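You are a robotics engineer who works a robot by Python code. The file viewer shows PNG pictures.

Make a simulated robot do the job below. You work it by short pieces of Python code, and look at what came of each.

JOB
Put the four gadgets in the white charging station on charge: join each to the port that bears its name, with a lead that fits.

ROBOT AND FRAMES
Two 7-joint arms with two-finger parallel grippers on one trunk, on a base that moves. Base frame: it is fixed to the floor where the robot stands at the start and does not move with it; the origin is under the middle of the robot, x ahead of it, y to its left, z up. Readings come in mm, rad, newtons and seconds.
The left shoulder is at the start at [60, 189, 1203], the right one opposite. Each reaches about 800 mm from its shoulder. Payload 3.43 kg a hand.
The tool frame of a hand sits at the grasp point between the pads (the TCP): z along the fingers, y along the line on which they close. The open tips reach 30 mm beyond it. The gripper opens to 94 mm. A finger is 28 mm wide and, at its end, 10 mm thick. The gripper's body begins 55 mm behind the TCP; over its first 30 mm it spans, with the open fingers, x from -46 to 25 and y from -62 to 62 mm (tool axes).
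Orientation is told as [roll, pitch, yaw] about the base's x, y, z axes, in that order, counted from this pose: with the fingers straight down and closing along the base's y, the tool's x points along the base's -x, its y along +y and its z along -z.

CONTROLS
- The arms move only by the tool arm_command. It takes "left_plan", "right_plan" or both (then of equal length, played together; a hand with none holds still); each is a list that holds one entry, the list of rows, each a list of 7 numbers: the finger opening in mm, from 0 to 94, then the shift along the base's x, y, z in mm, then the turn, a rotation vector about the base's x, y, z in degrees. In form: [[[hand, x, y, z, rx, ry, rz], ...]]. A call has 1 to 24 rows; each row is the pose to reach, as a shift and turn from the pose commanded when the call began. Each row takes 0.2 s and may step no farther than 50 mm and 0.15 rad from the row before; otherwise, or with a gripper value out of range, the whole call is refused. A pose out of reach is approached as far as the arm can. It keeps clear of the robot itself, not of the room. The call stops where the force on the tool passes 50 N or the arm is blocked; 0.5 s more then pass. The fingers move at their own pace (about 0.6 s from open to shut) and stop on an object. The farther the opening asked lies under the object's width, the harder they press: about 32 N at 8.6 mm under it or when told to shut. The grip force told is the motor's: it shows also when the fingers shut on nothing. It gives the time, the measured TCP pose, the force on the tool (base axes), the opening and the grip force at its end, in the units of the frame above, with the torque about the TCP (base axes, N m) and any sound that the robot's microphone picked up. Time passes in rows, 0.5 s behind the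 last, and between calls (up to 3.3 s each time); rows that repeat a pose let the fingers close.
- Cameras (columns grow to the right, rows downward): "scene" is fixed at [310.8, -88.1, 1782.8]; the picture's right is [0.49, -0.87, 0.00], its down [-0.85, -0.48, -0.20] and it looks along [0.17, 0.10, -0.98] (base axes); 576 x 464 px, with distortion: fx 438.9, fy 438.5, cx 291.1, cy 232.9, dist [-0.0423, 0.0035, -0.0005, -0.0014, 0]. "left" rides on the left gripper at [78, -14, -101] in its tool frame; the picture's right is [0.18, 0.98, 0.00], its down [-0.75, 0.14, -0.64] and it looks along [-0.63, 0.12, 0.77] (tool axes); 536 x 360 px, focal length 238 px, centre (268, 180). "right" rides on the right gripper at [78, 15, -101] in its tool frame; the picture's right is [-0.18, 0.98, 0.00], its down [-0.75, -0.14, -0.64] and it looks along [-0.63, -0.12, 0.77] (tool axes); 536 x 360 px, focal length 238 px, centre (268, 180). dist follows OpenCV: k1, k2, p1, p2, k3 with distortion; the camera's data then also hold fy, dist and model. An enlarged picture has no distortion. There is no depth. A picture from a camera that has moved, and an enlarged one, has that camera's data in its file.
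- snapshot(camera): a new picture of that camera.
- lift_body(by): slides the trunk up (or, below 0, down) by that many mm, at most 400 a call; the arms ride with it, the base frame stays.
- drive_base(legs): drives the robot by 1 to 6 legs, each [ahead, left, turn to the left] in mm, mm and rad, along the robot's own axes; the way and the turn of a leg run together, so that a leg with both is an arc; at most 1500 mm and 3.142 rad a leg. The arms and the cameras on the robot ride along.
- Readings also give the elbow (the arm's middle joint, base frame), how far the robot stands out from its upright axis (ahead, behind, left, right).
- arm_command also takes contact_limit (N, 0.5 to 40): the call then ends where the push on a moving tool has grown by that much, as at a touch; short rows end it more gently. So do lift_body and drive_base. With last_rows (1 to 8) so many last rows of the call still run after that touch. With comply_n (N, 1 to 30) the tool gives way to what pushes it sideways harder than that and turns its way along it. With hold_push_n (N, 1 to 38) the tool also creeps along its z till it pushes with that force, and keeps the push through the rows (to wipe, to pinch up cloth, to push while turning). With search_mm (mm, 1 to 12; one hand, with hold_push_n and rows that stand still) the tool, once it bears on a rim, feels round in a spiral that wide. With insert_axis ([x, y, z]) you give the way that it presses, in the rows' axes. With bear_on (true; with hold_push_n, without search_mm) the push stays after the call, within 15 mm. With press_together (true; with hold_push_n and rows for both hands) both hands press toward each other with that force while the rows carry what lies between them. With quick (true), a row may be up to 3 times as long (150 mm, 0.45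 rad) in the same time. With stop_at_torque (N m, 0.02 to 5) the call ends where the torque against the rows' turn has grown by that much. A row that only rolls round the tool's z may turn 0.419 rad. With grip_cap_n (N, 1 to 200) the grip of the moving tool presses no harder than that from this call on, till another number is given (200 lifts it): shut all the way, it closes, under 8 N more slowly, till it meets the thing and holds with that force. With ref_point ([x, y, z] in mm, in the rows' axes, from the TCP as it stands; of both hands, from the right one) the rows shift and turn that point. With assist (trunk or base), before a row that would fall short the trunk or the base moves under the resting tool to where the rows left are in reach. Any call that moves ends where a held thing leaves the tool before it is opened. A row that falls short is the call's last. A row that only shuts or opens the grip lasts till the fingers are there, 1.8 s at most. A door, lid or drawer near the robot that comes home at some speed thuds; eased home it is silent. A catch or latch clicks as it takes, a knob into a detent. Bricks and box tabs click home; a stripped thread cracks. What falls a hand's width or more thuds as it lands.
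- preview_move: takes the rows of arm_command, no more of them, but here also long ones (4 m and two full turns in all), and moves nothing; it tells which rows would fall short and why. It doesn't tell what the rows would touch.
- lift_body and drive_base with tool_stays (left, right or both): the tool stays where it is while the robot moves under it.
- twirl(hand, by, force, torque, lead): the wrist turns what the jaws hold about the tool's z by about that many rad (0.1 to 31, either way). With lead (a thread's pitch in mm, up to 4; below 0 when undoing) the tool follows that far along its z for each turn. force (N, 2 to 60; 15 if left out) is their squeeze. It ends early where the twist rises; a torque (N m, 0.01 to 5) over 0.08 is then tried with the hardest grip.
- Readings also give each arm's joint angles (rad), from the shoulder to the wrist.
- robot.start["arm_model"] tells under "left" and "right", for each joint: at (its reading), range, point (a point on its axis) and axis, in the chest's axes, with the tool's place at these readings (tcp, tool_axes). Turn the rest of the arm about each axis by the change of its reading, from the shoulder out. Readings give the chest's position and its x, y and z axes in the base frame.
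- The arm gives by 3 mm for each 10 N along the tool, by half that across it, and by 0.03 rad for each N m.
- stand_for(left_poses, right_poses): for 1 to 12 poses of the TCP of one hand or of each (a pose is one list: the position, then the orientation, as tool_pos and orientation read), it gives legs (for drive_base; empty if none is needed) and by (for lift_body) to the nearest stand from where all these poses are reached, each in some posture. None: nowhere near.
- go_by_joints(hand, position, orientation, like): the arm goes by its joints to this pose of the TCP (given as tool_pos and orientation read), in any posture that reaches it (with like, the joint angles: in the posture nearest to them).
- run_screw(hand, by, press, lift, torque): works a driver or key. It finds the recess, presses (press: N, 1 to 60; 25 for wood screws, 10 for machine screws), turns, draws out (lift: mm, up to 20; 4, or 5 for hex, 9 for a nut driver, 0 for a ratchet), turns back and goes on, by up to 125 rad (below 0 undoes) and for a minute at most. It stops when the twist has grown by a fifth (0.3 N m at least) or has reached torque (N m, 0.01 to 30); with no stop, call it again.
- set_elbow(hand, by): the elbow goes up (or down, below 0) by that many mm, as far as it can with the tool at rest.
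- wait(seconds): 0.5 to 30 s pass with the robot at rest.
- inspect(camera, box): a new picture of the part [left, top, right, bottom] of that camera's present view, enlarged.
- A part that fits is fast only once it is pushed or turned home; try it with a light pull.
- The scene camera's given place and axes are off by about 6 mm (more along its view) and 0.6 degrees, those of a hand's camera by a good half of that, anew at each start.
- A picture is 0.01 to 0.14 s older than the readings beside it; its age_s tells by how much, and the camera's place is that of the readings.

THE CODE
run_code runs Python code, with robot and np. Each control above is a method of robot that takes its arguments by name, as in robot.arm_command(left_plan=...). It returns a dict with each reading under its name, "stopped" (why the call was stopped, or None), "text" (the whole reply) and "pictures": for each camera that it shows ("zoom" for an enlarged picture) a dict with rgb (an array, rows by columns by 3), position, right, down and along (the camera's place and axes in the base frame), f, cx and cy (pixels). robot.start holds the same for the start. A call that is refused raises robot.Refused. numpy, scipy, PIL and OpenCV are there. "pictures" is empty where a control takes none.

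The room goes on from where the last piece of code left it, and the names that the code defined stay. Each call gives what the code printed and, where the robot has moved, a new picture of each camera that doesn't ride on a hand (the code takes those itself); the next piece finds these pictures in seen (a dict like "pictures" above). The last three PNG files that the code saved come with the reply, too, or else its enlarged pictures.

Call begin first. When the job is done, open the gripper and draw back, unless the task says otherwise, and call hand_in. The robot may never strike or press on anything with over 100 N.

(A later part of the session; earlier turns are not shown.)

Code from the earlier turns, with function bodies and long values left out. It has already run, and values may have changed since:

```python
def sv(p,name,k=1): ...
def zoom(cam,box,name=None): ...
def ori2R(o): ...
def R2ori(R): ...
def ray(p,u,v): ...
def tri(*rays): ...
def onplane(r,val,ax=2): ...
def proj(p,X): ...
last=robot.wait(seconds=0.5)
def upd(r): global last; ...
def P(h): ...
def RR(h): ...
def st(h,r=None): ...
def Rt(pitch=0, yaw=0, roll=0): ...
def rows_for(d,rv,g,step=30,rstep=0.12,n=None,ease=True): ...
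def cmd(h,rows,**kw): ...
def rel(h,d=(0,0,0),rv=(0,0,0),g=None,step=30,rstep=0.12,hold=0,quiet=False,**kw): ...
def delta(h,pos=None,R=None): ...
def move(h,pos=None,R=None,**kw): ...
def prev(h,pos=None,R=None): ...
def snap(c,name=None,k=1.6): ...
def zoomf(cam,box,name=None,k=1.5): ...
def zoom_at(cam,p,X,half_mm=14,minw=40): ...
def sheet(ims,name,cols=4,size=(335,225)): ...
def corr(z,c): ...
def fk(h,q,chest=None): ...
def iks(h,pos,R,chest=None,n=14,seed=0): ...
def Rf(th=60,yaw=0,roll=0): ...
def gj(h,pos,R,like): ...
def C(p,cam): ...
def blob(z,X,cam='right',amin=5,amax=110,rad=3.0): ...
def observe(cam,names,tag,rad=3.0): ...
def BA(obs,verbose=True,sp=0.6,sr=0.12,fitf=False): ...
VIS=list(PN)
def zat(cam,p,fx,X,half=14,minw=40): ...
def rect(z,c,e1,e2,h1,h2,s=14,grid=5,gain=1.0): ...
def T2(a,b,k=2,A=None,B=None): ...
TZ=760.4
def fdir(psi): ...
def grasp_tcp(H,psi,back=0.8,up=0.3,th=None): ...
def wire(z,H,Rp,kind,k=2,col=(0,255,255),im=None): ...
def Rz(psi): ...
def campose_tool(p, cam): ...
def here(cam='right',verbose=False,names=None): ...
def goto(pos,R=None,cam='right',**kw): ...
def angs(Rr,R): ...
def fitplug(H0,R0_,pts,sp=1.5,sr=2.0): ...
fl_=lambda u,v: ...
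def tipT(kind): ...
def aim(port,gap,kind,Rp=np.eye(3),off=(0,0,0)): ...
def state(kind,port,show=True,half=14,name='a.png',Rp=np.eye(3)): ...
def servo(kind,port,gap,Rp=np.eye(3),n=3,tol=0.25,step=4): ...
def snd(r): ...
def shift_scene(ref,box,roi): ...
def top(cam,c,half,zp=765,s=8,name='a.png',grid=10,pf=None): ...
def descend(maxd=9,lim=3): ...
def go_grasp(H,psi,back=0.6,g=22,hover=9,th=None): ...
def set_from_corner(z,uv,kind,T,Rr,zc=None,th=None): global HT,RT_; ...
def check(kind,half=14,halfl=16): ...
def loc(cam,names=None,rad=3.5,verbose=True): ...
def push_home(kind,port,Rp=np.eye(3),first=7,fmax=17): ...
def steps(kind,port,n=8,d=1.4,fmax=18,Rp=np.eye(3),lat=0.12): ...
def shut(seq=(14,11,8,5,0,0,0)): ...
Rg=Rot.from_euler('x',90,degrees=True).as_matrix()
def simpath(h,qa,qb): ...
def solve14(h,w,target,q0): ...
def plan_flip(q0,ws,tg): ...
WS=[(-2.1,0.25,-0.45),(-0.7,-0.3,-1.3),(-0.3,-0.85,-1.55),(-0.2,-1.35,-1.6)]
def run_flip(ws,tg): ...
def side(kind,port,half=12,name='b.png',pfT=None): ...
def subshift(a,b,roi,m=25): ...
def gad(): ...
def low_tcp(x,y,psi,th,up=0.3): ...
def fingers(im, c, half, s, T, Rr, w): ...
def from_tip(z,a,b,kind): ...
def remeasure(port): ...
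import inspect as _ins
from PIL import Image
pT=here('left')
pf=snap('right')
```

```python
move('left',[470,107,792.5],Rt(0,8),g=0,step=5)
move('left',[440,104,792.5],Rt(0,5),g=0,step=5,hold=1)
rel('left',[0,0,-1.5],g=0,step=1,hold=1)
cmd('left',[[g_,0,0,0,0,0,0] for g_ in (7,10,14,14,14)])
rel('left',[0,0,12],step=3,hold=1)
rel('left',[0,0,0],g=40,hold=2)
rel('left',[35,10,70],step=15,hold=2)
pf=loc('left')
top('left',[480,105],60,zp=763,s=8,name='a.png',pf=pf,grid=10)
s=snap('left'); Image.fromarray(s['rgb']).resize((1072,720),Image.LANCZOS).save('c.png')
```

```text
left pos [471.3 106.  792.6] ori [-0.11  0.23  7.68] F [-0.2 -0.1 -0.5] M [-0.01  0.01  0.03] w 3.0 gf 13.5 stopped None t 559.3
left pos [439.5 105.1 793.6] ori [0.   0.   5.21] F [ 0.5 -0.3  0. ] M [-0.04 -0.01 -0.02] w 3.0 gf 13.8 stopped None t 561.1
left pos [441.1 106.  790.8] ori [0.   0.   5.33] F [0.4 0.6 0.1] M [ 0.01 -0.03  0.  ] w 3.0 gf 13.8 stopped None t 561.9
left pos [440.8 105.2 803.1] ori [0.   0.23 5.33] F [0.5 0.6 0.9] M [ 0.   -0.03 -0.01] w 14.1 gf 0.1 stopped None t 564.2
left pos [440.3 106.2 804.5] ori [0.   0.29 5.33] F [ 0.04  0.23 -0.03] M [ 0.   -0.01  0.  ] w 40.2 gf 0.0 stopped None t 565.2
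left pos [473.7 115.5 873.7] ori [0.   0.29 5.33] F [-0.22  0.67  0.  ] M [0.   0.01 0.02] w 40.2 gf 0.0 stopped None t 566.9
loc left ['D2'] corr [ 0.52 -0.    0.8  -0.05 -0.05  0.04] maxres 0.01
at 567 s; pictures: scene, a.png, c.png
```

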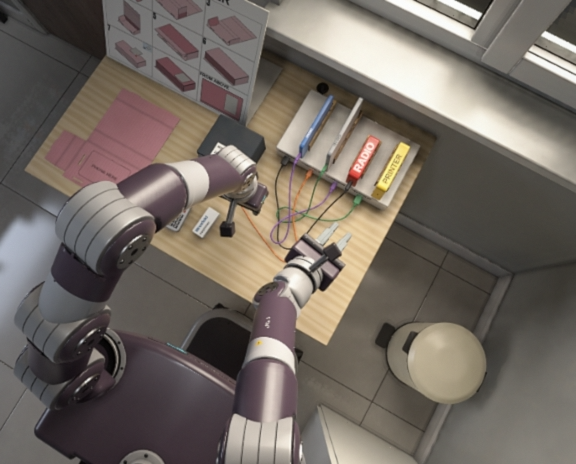

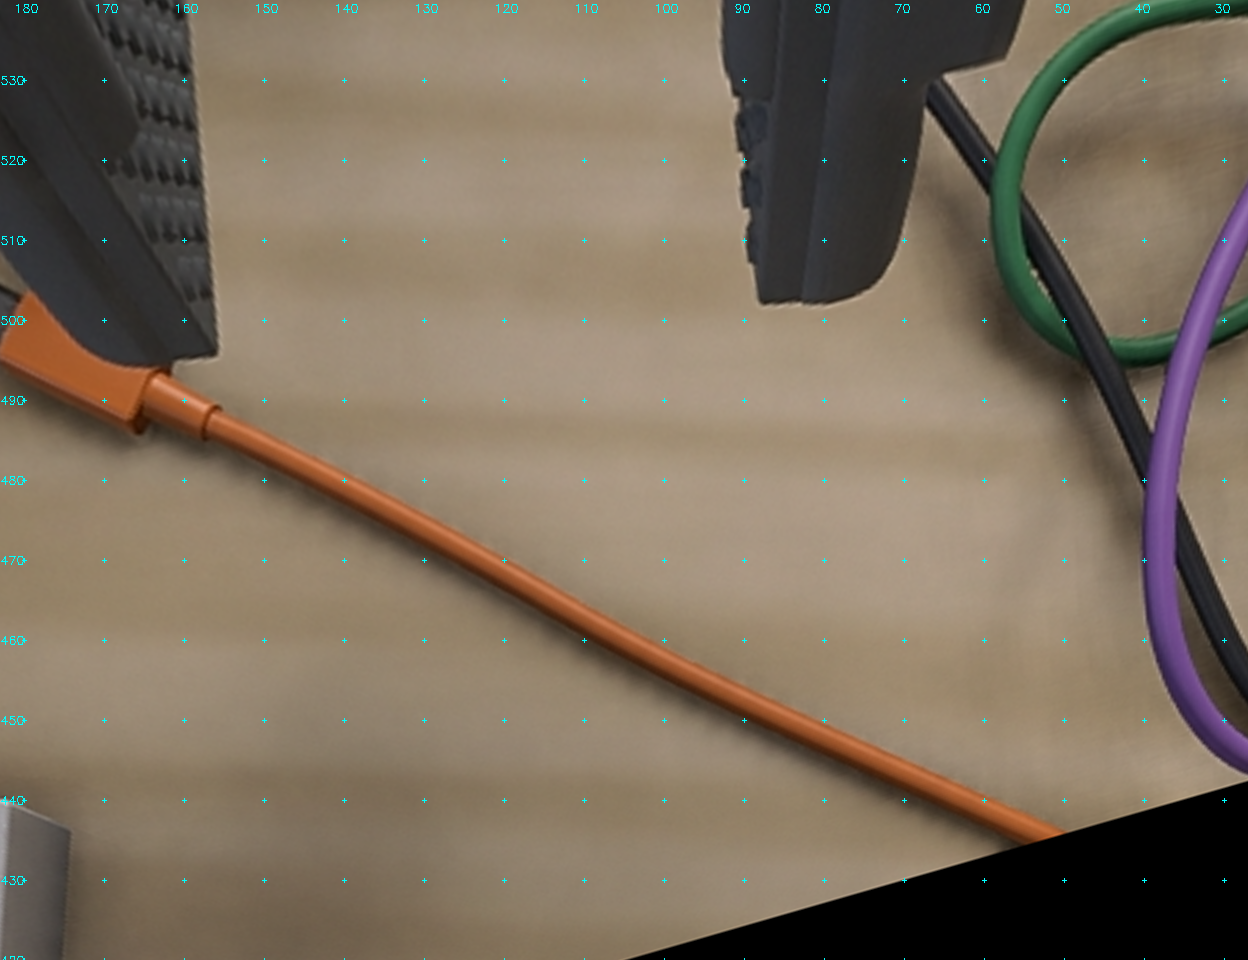

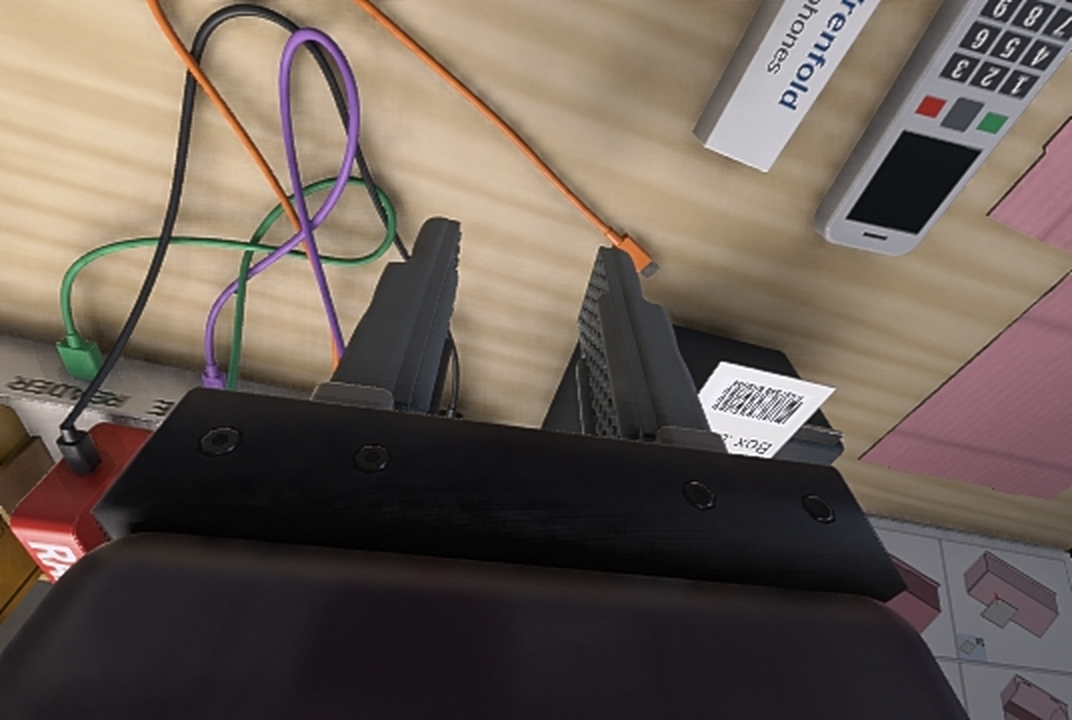

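```python
move('left',[500,165,885],Rt(0,20),g=60,step=20,hold=2)
pf=loc('left')
top('left',[490,175],50,zp=763,s=9,name='a.png',pf=pf,grid=10)
move('left',[480,240,950],Rt(10,0),g=60,step=25)
move('left',[430,330,990],Rt(20,-30),g=60,step=25,hold=1)
print(last['left_joint angles'],last['right_joint angles'])
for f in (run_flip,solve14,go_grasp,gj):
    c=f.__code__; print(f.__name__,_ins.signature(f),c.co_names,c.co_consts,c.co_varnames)
```

```text
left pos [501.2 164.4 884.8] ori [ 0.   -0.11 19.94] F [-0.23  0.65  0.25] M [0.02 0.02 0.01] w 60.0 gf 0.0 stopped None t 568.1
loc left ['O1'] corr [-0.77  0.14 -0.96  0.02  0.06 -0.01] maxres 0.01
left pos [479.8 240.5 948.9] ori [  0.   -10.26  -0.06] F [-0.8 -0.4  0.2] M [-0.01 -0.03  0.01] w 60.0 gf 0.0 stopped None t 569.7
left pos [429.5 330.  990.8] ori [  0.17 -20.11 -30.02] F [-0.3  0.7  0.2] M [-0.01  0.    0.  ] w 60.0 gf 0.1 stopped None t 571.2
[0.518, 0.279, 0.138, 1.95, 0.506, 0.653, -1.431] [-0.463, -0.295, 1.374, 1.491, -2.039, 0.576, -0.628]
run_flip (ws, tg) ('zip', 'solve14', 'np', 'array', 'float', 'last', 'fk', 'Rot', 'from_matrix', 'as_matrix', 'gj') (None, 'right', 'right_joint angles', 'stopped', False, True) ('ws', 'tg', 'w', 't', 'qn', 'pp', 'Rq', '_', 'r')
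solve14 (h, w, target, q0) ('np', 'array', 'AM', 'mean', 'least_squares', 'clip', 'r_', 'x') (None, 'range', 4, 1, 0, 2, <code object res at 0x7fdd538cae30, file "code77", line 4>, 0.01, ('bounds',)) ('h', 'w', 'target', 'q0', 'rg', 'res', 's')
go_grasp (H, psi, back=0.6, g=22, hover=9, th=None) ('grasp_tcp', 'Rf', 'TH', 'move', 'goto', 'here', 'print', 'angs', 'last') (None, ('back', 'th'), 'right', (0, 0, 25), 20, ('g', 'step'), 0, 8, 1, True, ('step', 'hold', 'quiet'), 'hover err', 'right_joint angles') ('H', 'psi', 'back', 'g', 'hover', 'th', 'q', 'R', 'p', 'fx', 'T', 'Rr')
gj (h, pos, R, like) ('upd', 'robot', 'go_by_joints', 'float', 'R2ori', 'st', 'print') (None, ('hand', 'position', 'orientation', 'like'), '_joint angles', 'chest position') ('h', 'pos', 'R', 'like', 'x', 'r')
at 571 s; pictures: scene, a.png
```

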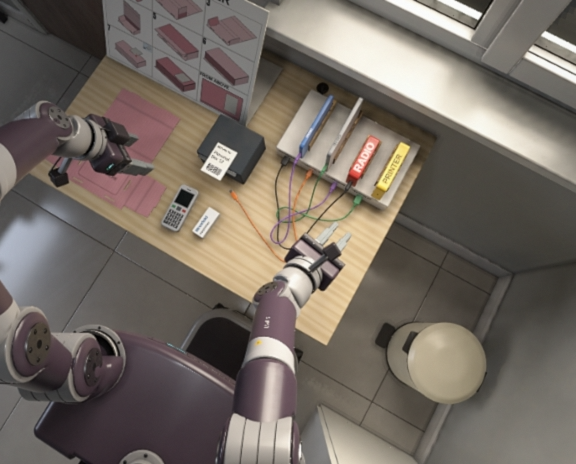

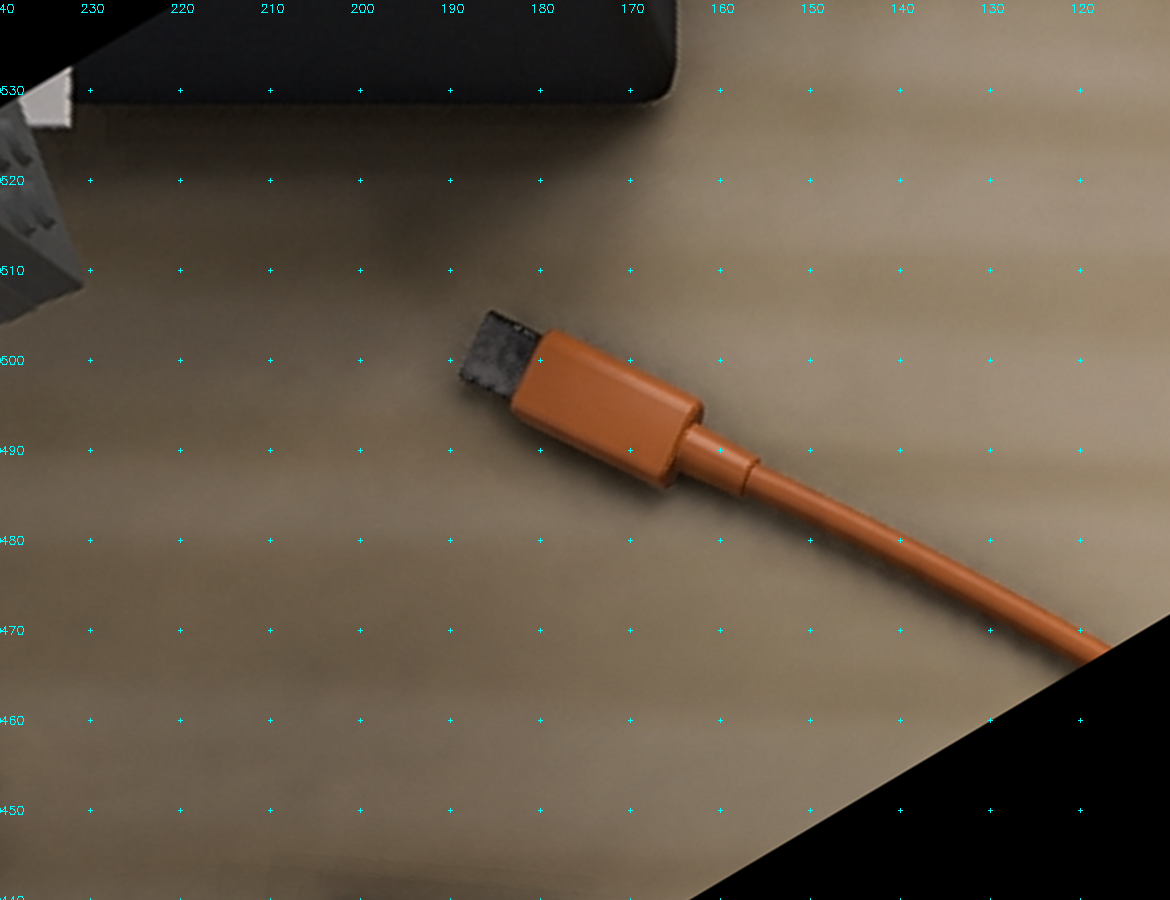

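```python
TG2=[(510,-60,945),(510,-55,945),(510,-45,945)]
q=np.array(last['right_joint angles'],float)
for w,t in zip(WS[:3],TG2):
    qn=solve14('right',w,np.array(t,float),q)
    o=fk('right',qn)
    print(np.round(qn,2), np.round(o[0]), 'z',np.round((o[1].as_matrix() if hasattr(o[1],'as_matrix') else o[1])[:,2],2),'x',np.round((o[1].as_matrix() if hasattr(o[1],'as_matrix') else o[1])[:,0],2))
    q=qn
print(robot.start['arm_model']['right']['range'])
Ho=np.array([498.7,180.7,TZ+2.9]); 
print(grasp_tcp(Ho,63.7,back=0.6))
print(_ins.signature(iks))
print(iks('right',grasp_tcp(Ho,63.7,back=0.6),Rf(60,63.7)))
```

```text
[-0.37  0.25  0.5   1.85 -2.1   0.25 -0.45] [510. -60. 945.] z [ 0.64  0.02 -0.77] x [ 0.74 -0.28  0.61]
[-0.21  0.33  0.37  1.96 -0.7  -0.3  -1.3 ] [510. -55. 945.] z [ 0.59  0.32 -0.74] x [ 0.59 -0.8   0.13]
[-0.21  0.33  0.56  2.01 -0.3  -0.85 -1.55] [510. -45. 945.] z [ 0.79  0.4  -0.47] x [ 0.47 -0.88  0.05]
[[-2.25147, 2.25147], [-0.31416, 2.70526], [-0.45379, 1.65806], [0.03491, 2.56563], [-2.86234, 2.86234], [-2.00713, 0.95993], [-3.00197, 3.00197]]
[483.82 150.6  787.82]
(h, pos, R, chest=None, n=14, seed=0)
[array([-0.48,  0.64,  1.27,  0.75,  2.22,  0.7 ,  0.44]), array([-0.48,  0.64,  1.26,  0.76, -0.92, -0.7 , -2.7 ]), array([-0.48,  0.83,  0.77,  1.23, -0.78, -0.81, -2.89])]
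at 571 s; pictures: none, as the robot has not moved
```

```python
move('right',[510,-60,945],Rf(55,0),step=25,hold=1)
ok=run_flip(WS[:3],TG2); print(ok)
G=grasp_tcp(Ho,63.7,back=0.6)
prev('right',[500,60,930],Rf(60,55))
prev('right',G+[0,0,80],Rf(60,63.7))
prev('right',G,Rf(60,63.7))
```

```text
right pos [508.6 -60.2 945.8] ori [   0.11   55.12 -179.97] F [0.3 0.1 0.5] M [ 0.   -0.04  0.03] w 21.9 gf 0.0 stopped None t 572.2
right pos [510.2 -60.1 944.3] ori [-14.32  37.64 158.65] F [-0.5  0.1  1.4] M [ 0.02 -0.04  0.01] w 21.9 gf 0.0 stopped None t 573.9
[-0.379, 0.033, 0.871, 1.597, -1.682, 0.229, -0.869] [1.6, 2.3, 1067.9]
right pos [510.7 -54.3 944.9] ori [-42.17   7.33 126.17] F [ 0.2  0.8 -0.1] M [ 0.02 -0.02  0.05] w 21.9 gf 0.0 stopped None t 575.4
[-0.204, -0.042, 0.998, 1.541, -1.178, -0.209, -0.803] [1.7, 2.1, 1067.9]
right pos [510.9 -44.7 946.1] ori [-63.03   3.38 118.14] F [-0.1  0.9 -0.8] M [ 0.02  0.01 -0.03] w 21.9 gf 0.0 stopped None t 576.9
[-0.213, -0.328, 1.548, 1.318, -0.449, -0.529, -1.356] [1.4, 2.1, 1067.9]
True
every row is in reach
every row is in reach
every row is in reach
at 577 s; pictures: scene
```

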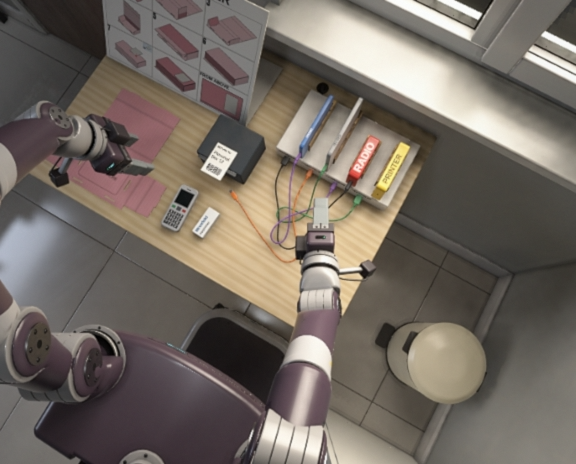

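```python
move('right',[495,50,930],Rf(60,55),step=25)
print(last['right_joint angles'])
move('right',G+[0,0,70],Rf(60,63.7),step=20,hold=2)
print(last['right_joint angles'],last['right_elbow'])
VIS[:]=['O1','D1','O2','D2']
pf=loc('right')
top('right',[495,175],35,zp=TZ+4,s=13,name='a.png',pf=pf,grid=5)
s=snap('right'); Image.fromarray(s['rgb']).resize((1072,720),Image.LANCZOS).save('c.png')
```

```text
right pos [493.6  50.  928.8] ori [  -0.11   59.93 -125.08] F [ 0.3  0.1 -0.1] M [ 0.02 -0.02  0.  ] w 21.9 gf 0.1 stopped None t 580.4
[-0.272, -0.129, 1.562, 0.998, -1.255, -0.62, -2.344]
right pos [484.5 150.5 858.6] ori [   0.23   59.93 -116.37] F [ 0.36 -0.07 -0.4 ] M [ 0.   -0.04 -0.02] w 21.9 gf 0.0 stopped None t 582.5
[-0.482, 0.29, 1.508, 0.672, -1.127, -0.595, -2.44] [231.4, -96.3, 1151.0]
loc right ['O1', 'D1'] corr [-0.4  -0.65 -0.02 -0.03  0.01 -0.02] maxres 0.05
at 583 s; pictures: scene, a.png, c.png
```

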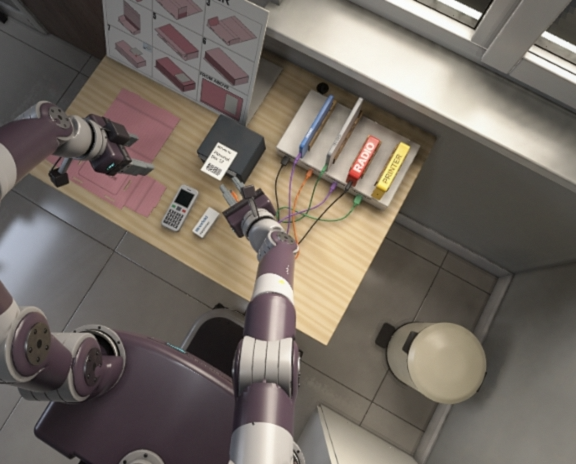

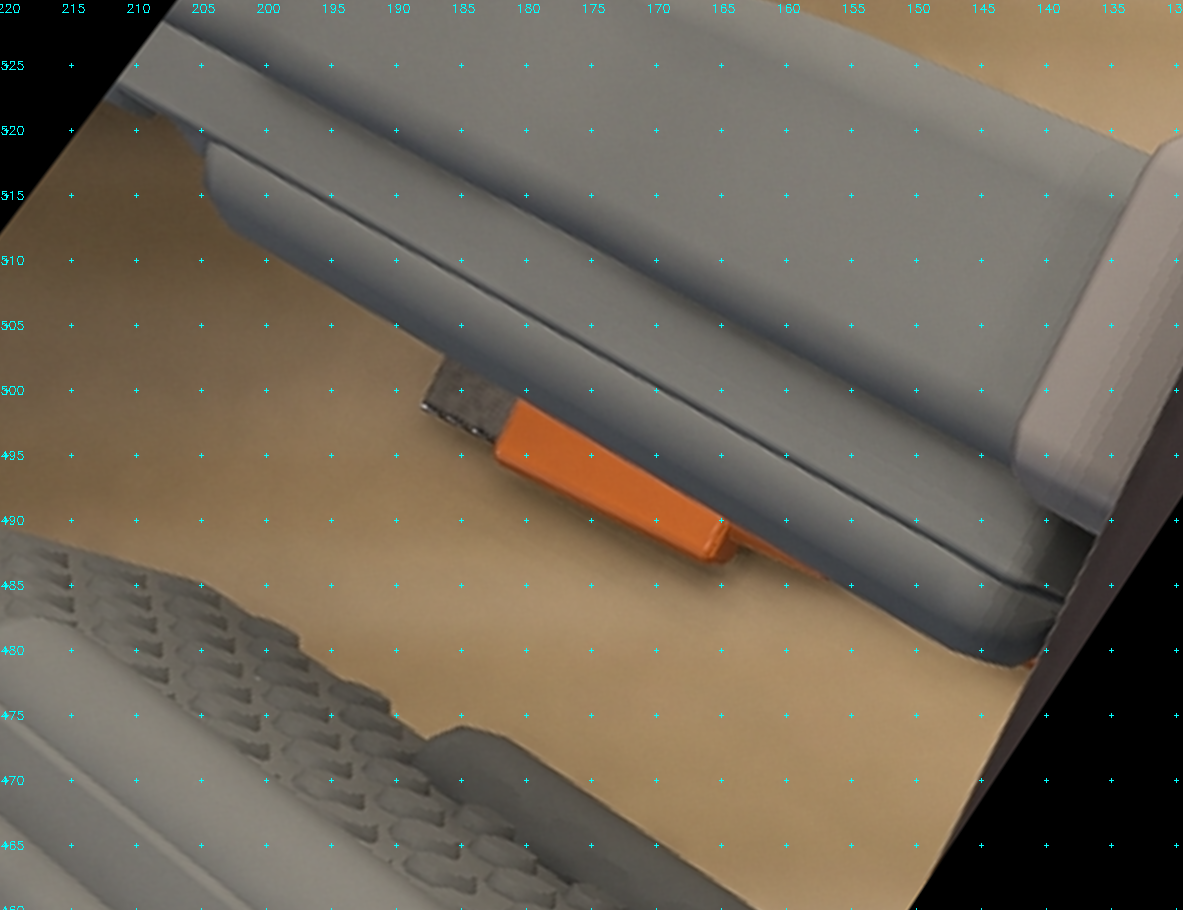

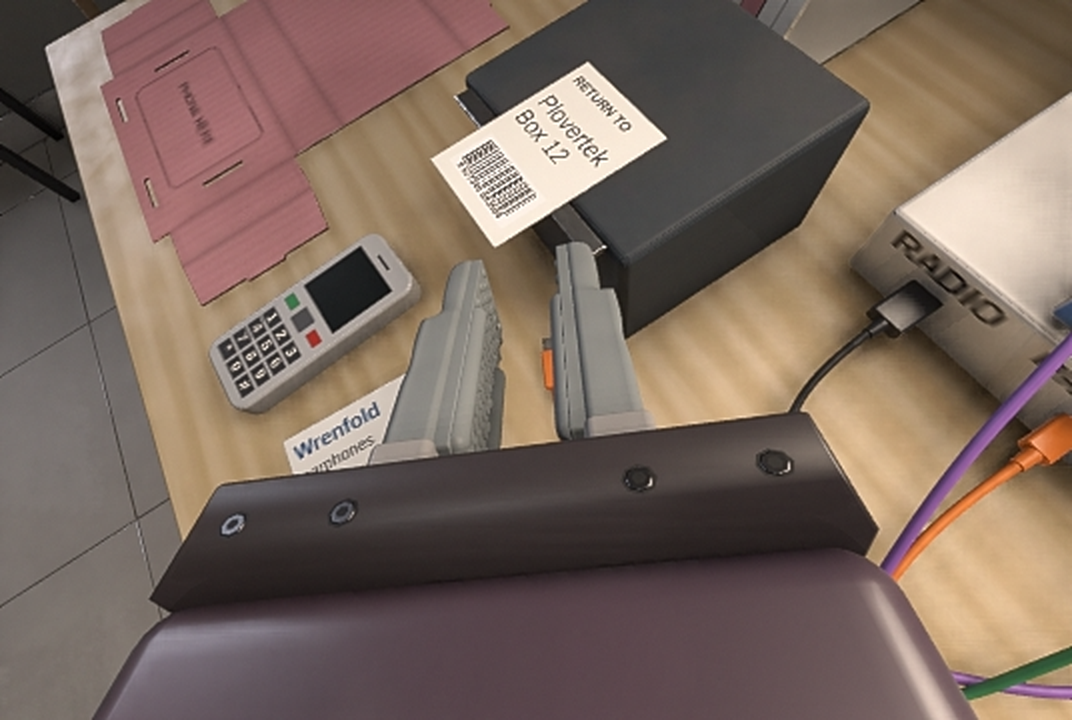

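```python
TH=60
Ho=np.array([498.9,180.3,TZ+2.9]); psi=63.7
G=grasp_tcp(Ho,psi,back=-2.0)
goto(G+[0,0,30],Rf(60,psi),step=8,contact_limit=5,hold=1)
print(last['stopped'])
goto(G+[0,0,9],Rf(60,psi),step=4,contact_limit=4,hold=2)
p,fx,T,Rr=here(verbose=True)
print(T-G, last['right_joint angles'])
im=top('right',[493,172],25,zp=TZ+4.5,s=18,name='a.png',pf=(p,fx),grid=5)
z=zat('right',p,fx,Ho,half=22)
print(type(z), z.keys() if isinstance(z,dict) else '')
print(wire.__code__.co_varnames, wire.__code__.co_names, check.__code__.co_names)
```

```text
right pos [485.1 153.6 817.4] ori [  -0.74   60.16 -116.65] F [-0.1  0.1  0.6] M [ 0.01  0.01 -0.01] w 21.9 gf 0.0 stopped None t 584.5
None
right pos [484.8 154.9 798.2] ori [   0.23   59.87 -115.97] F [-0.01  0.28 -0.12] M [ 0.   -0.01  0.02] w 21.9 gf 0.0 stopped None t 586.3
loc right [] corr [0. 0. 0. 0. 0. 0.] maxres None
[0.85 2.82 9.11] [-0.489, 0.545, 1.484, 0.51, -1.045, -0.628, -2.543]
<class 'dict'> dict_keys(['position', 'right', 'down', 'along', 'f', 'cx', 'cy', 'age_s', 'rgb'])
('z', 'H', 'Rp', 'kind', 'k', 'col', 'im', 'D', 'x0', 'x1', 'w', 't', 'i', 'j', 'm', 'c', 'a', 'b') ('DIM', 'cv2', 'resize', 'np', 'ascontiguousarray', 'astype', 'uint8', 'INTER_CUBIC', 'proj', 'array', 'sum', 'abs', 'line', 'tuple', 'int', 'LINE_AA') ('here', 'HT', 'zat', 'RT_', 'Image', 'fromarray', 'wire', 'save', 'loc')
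at 586 s; pictures: scene, a.png
```

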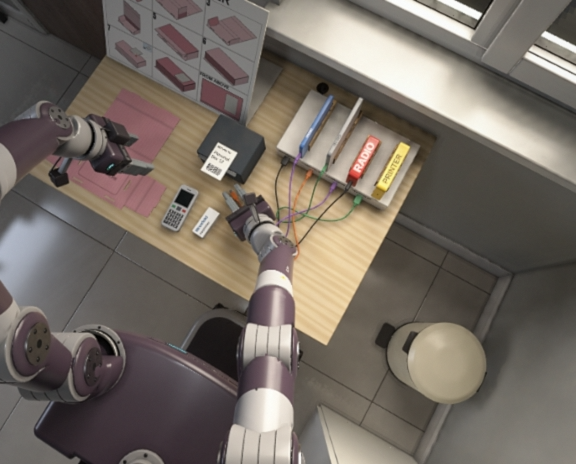

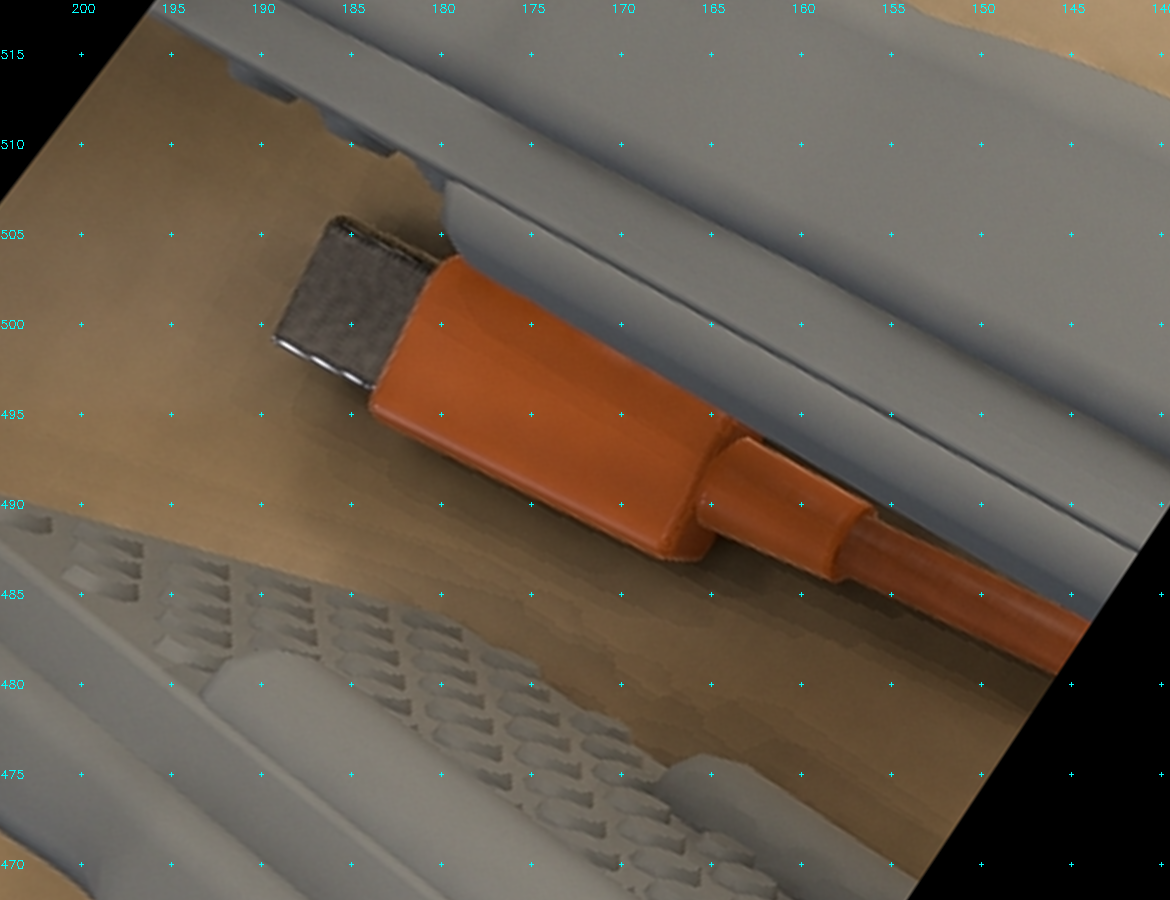

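```python
rel('right',[-0.45,-2.2,0],step=1.5,hold=1)
descend(10)
print(last['stopped'])
p,fx,T,Rr=here(verbose=True)
print(T,T-G)
im=top('right',[493,172],25,zp=TZ+5.0,s=18,name='a.png',pf=(p,fx),grid=5)
```

```text
right pos [484.3 151.7 796.2] ori [   0.17   59.87 -115.97] F [ 0.1  0.  -0.9] M [-0.01  0.02  0.02] w 21.9 gf 0.0 stopped None t 587.0
right pos [485.6 152.7 786.7] ori [   0.17   59.87 -115.97] F [-0.1  0.7 -0.5] M [-0.01  0.03  0.03] w 21.9 gf 0.0 stopped None t 591.2
None
loc right [] corr [0. 0. 0. 0. 0. 0.] maxres None
[486.18 150.57 788.07] [ 1.   -1.95  0.25]
at 591 s; pictures: scene, a.png
```

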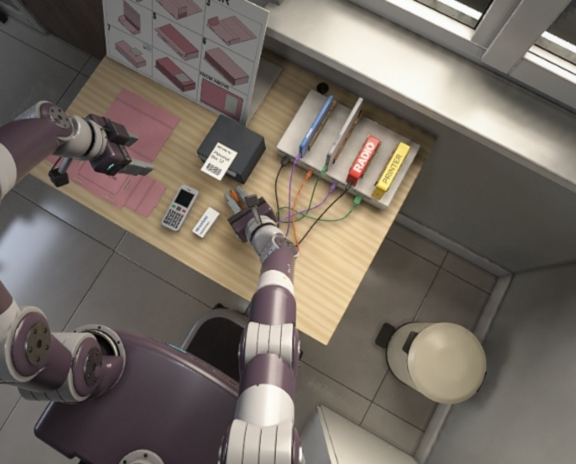

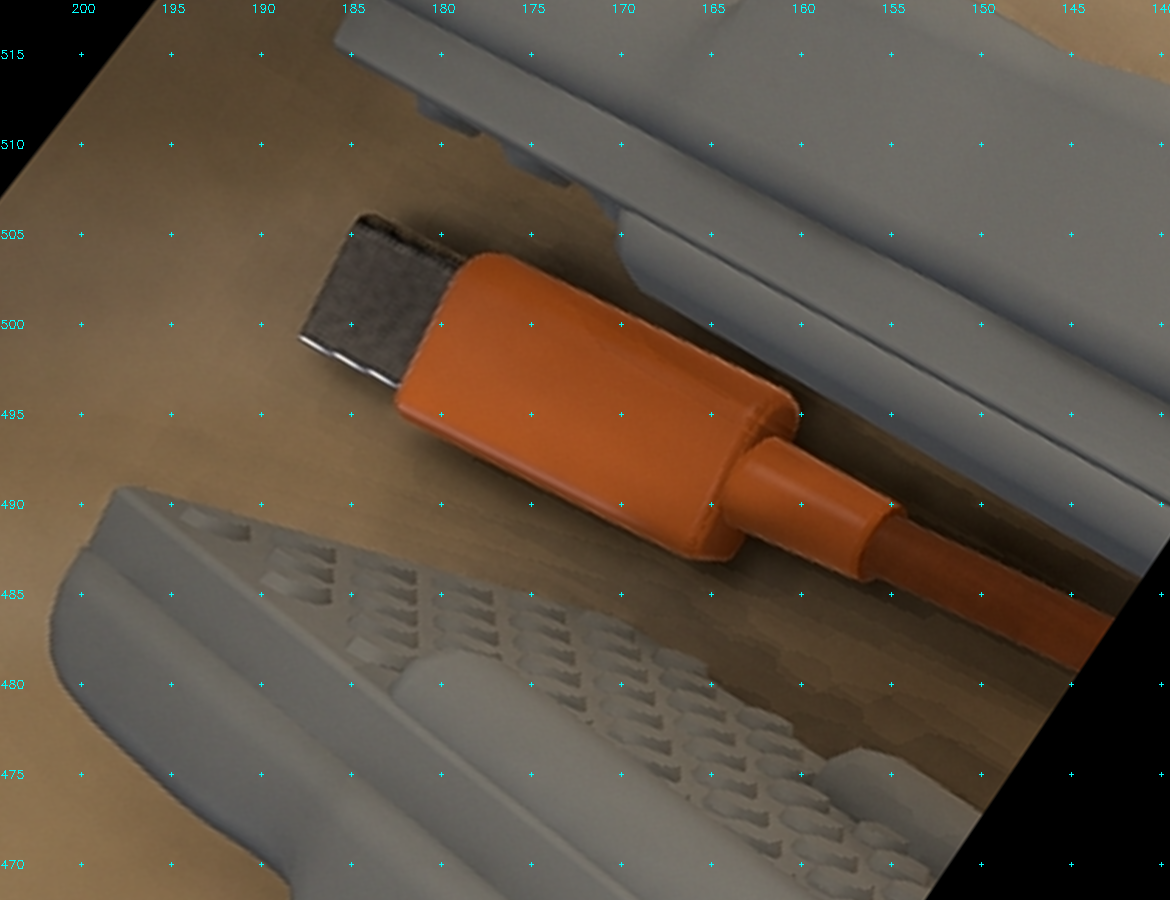

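```python
rel('right',[-0.5,1.3,0.5],step=1.0,hold=1)
descend(4)
print(last['stopped'])
p,fx,T,Rr=here(verbose=True)
print(T,T-G)
im=top('right',[493,172],25,zp=TZ+5.0,s=18,name='a.png',pf=(p,fx),grid=5)
```

```text
right pos [484.7 152.4 786. ] ori [   0.23   59.87 -115.97] F [ 0.6 -0.5  0.1] M [0.04 0.01 0.  ] w 21.9 gf 0.0 stopped None t 591.9
right pos [484.5 152.6 786. ] ori [  -0.06   59.87 -116.08] F [-1.  -0.7  0.8] M [0.02 0.02 0.04] w 21.9 gf 0.0 stopped stopped in row 4 (right hand): the force on the tool changed by as much as was asked; the commanded pose now lies on the row's line, as far along as the tool got t 593.2
stopped in row 4 (right hand): the force on the tool changed by as much as was asked; the commanded pose now lies on the row's line, as far along as the tool got
loc right [] corr [0. 0. 0. 0. 0. 0.] maxres None
[484.01 153.26 788.24] [-1.16  0.74  0.41]
at 593 s; pictures: scene, a.png
```

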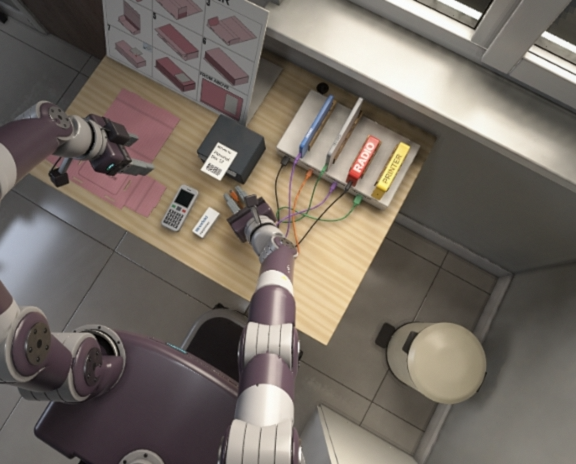

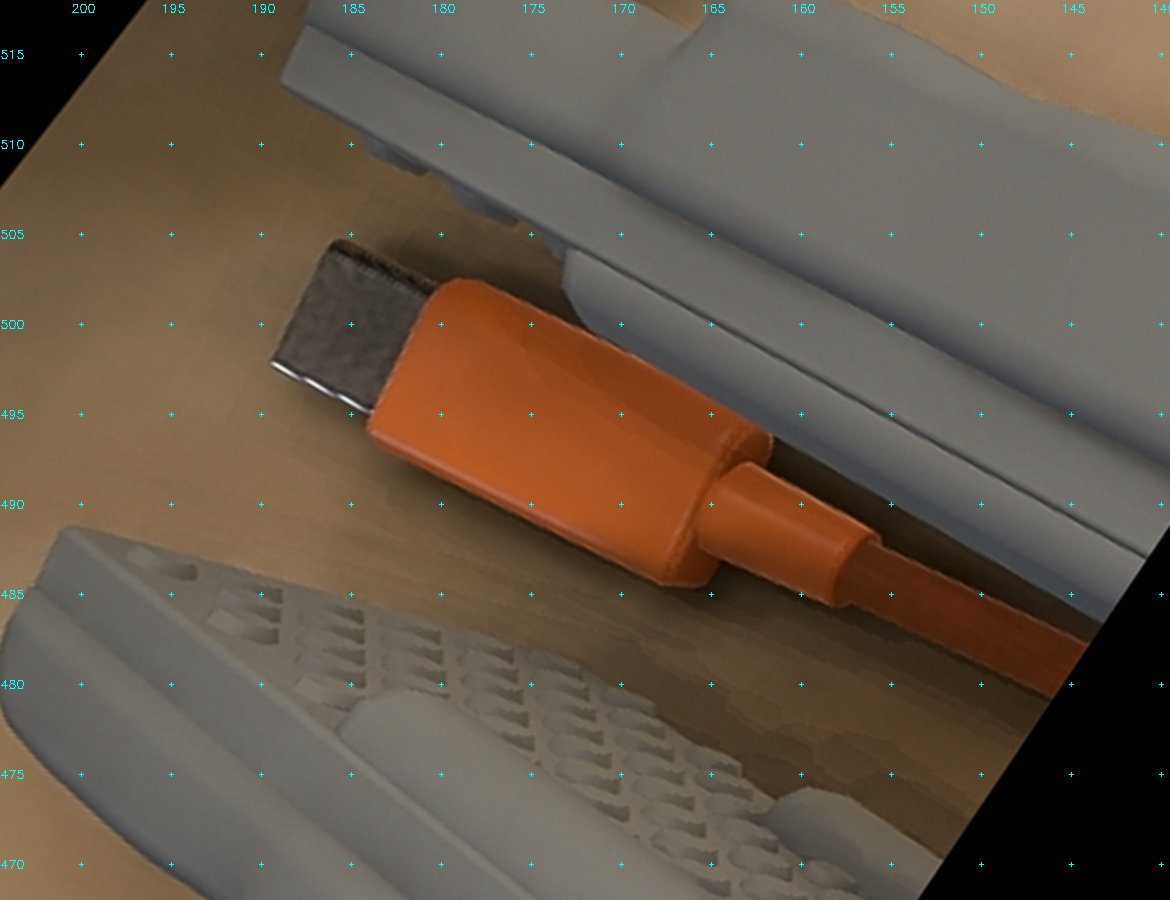

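```python
Hh=np.array([497.7,181.0,TZ+2.9+0.7])
HT=Rr.T@(Hh-T); HT[1]=0.1; RT_=Rr.T@Rz(63.7); print(HT)
shut()
print(last['right_gripper_width'],last['right_grasp_force'])
rel('right',[0,0,6],g=0,step=2,hold=1)
rel('right',[-5,-10,30],g=0,step=6,hold=2)
try: check('C')
except Exception as e: print('err',e)
```

```text
[-5.49  0.1  38.91]
right pos [482.6 154.6 785.7] ori [   0.46   60.05 -116.14] F [0.25 0.04 0.42] M [0.05 0.   0.01] w 9.7 gf 31.0 stopped None t 595.2
9.7 31.0
right pos [483.6 153.4 792.7] ori [   0.52   60.1  -116.25] F [-0.4 -0.1  0.1] M [ 0.01 -0.01 -0.03] w 9.7 gf 30.5 stopped None t 596.1
right pos [478.3 143.  822.6] ori [   0.4    60.05 -115.74] F [-0.07  0.31  0.01] M [ 0.02 -0.01  0.01] w 9.7 gf 31.3 stopped None t 597.9
loc right ['D1'] corr [-0.2  -0.17 -0.24  0.    0.02 -0.01] maxres 0.0
loc left ['D2'] corr [-0.17 -0.08 -0.04  0.    0.02 -0.04] maxres 0.0
at 598 s; pictures: scene, a.png, b.png
```

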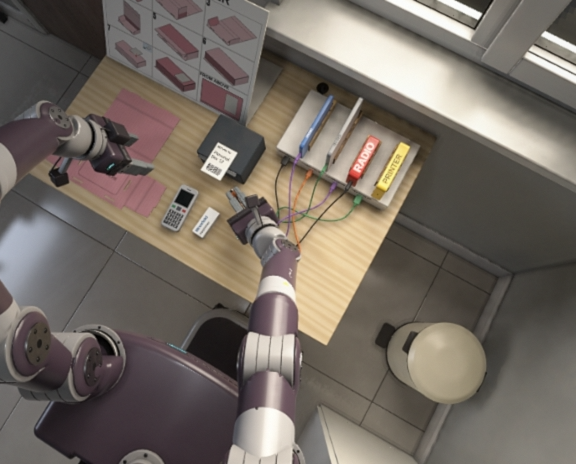

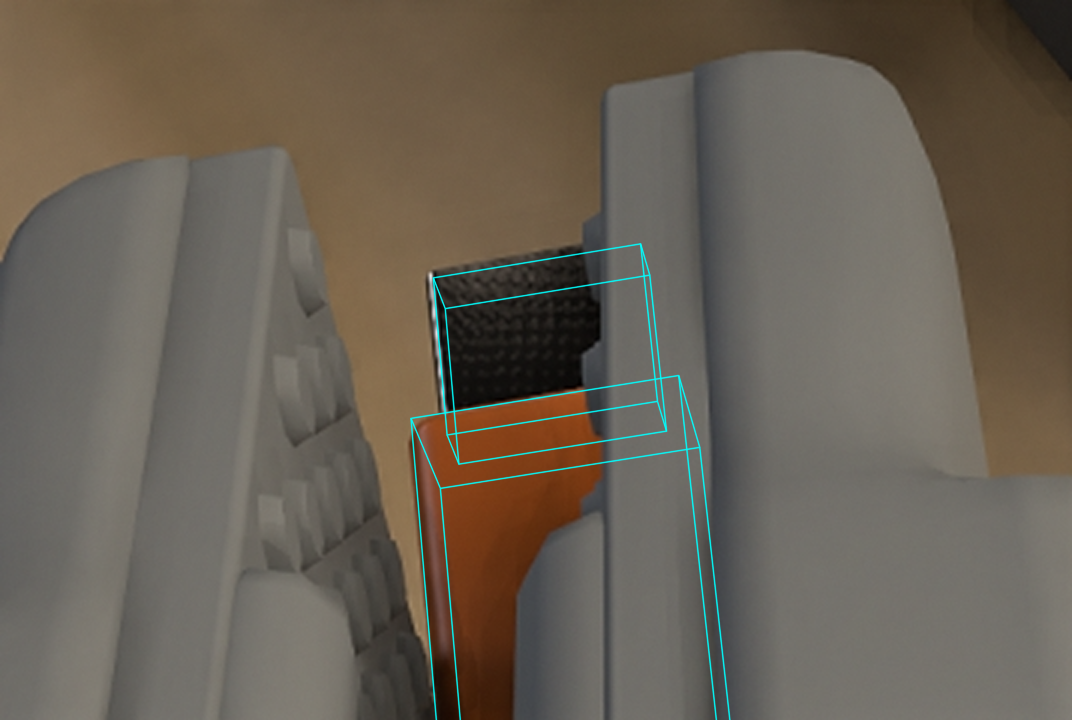

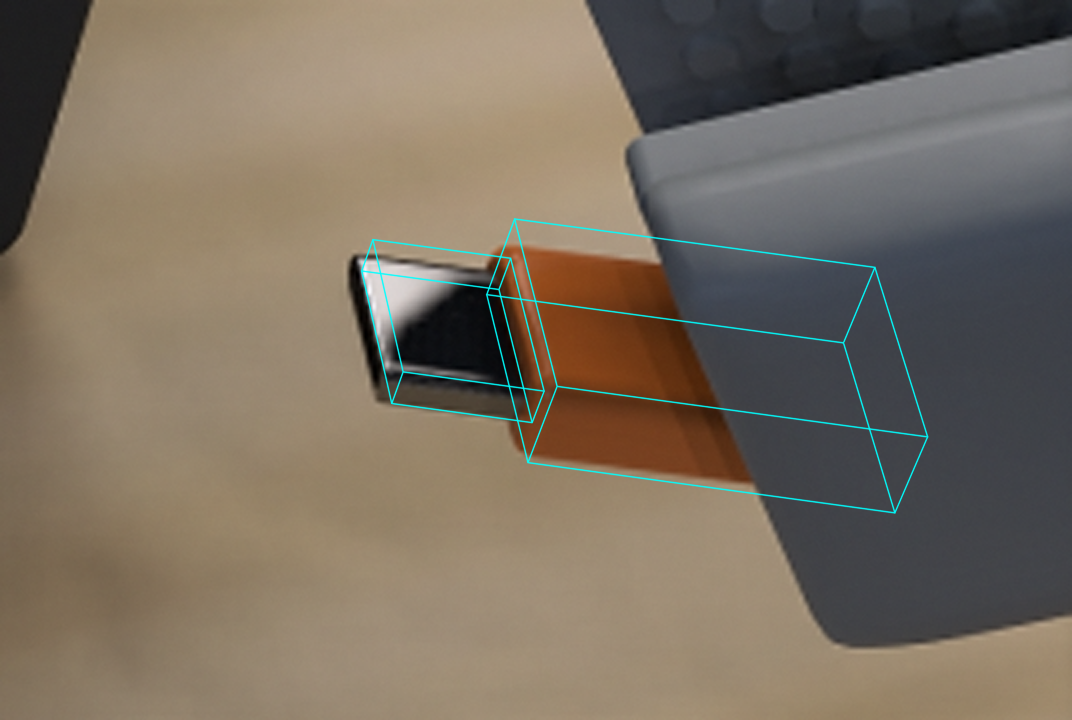

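```python
a=aim('gPRINTER',30,'C',Rp=Rg); print(a)
Rfin=Rg@Rf(60,0)
move('right',[470,110,885],Rf(60,60),g=0,step=12,hold=1)
prev('right',[480,0,920],Rf(60,50))
prev('right',[500,-80,920],Rfin)
prev('right',[560,-141,845],Rfin)
prev('right',[605,-141,842],Rfin)
z=robot.inspect(camera='scene',box=[200,130,400,300])
Image.fromarray(z['pictures']['zoom']['rgb']).resize((1152,922),Image.LANCZOS).save('b.png')
```

```text
(array([ 572.59, -150.51,  841.63]), array([[ 0.5 ,  0.  ,  0.87],
       [-0.87, -0.  ,  0.5 ],
       [ 0.  , -1.  ,  0.  ]]))
right pos [471.6 110.7 884.8] ori [  -0.52   59.99 -120.72] F [ 0.1 -0.4  0.1] M [ 0.   -0.02 -0.02] w 9.7 gf 31.2 stopped None t 599.7
every row is in reach
every row is in reach
every row is in reach
every row is in reach
at 600 s; pictures: scene, b.png
```

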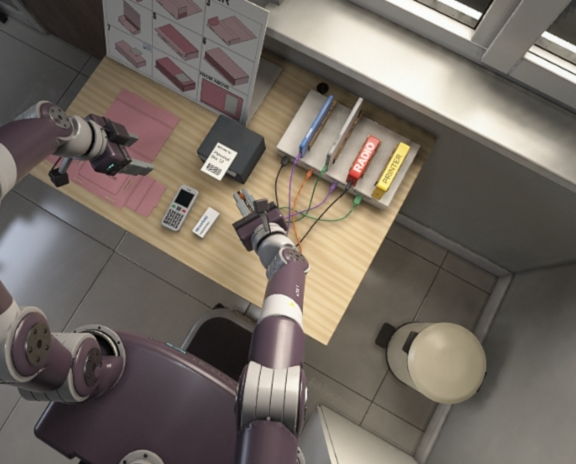

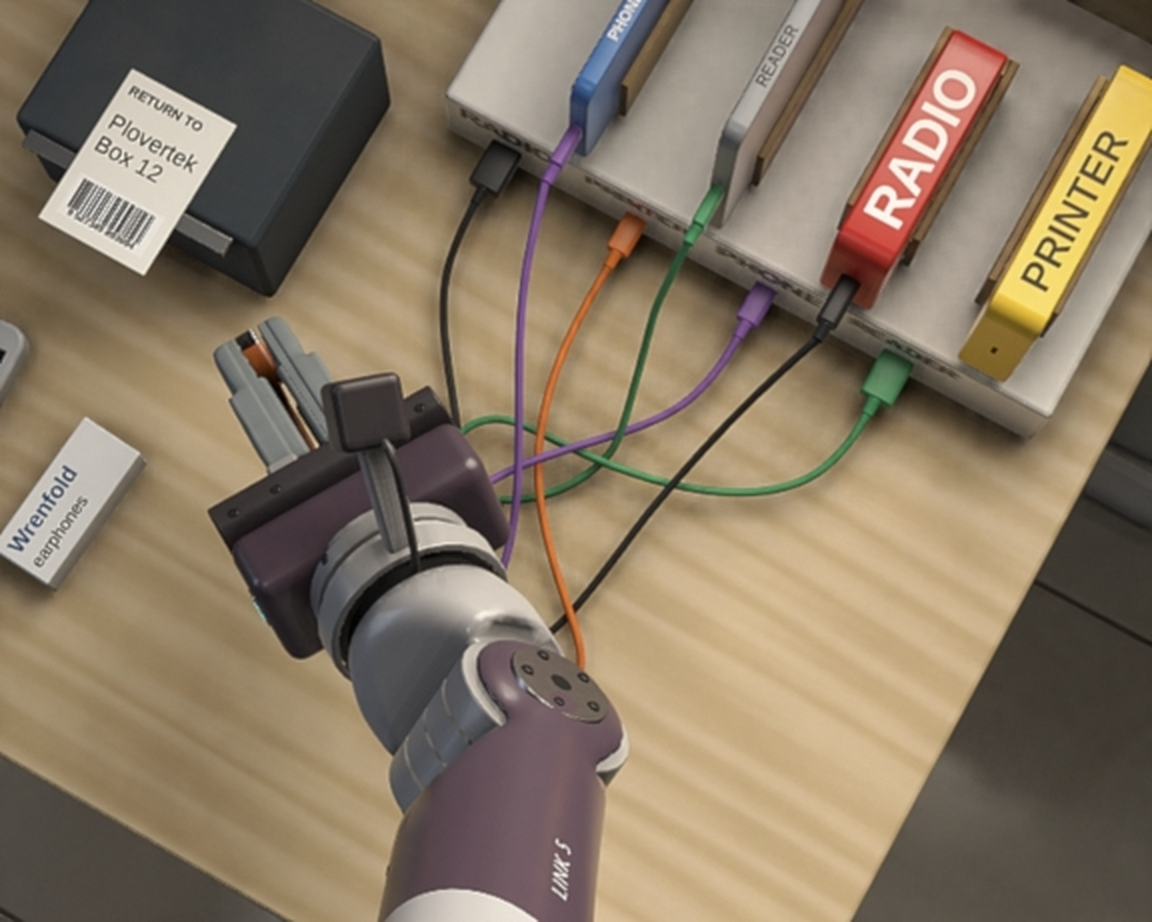

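```python
move('right',[475,20,910],Rf(60,52),g=0,step=12,hold=1)
s=snap('left'); Image.fromarray(s['rgb'][::-1,::-1]).resize((1072,720),Image.LANCZOS).save('a.png')
move('right',[495,-90,910],Rfin,g=0,step=10,rstep=0.08,hold=2)
print(last['right_joint angles'])
z=robot.inspect(camera='left',box=[120,0,420,200])
Image.fromarray(z['pictures']['zoom']['rgb'][::-1,::-1]).resize((1072,720),Image.LANCZOS).save('c.png')
z=robot.inspect(camera='scene',box=[220,130,420,300])
Image.fromarray(z['pictures']['zoom']['rgb']).resize((1152,922),Image.LANCZOS).save('b.png')
```

```text
right pos [473.7  18.3 909.3] ori [  -0.23   59.82 -127.94] F [-0.3  0.4  0.1] M [ 0.    0.   -0.01] w 9.7 gf 30.9 stopped None t 601.6
right pos [496.4 -88.7 911.8] ori [-89.61   0.06 119.52] F [ 0.39 -0.07 -0.44] M [0.   0.   0.05] w 9.7 gf 30.8 stopped None t 607.3
[0.007, 0.056, 1.676, 1.18, -0.536, -1.365, -1.454]
at 607 s; pictures: scene, a.png, c.png, b.png
```

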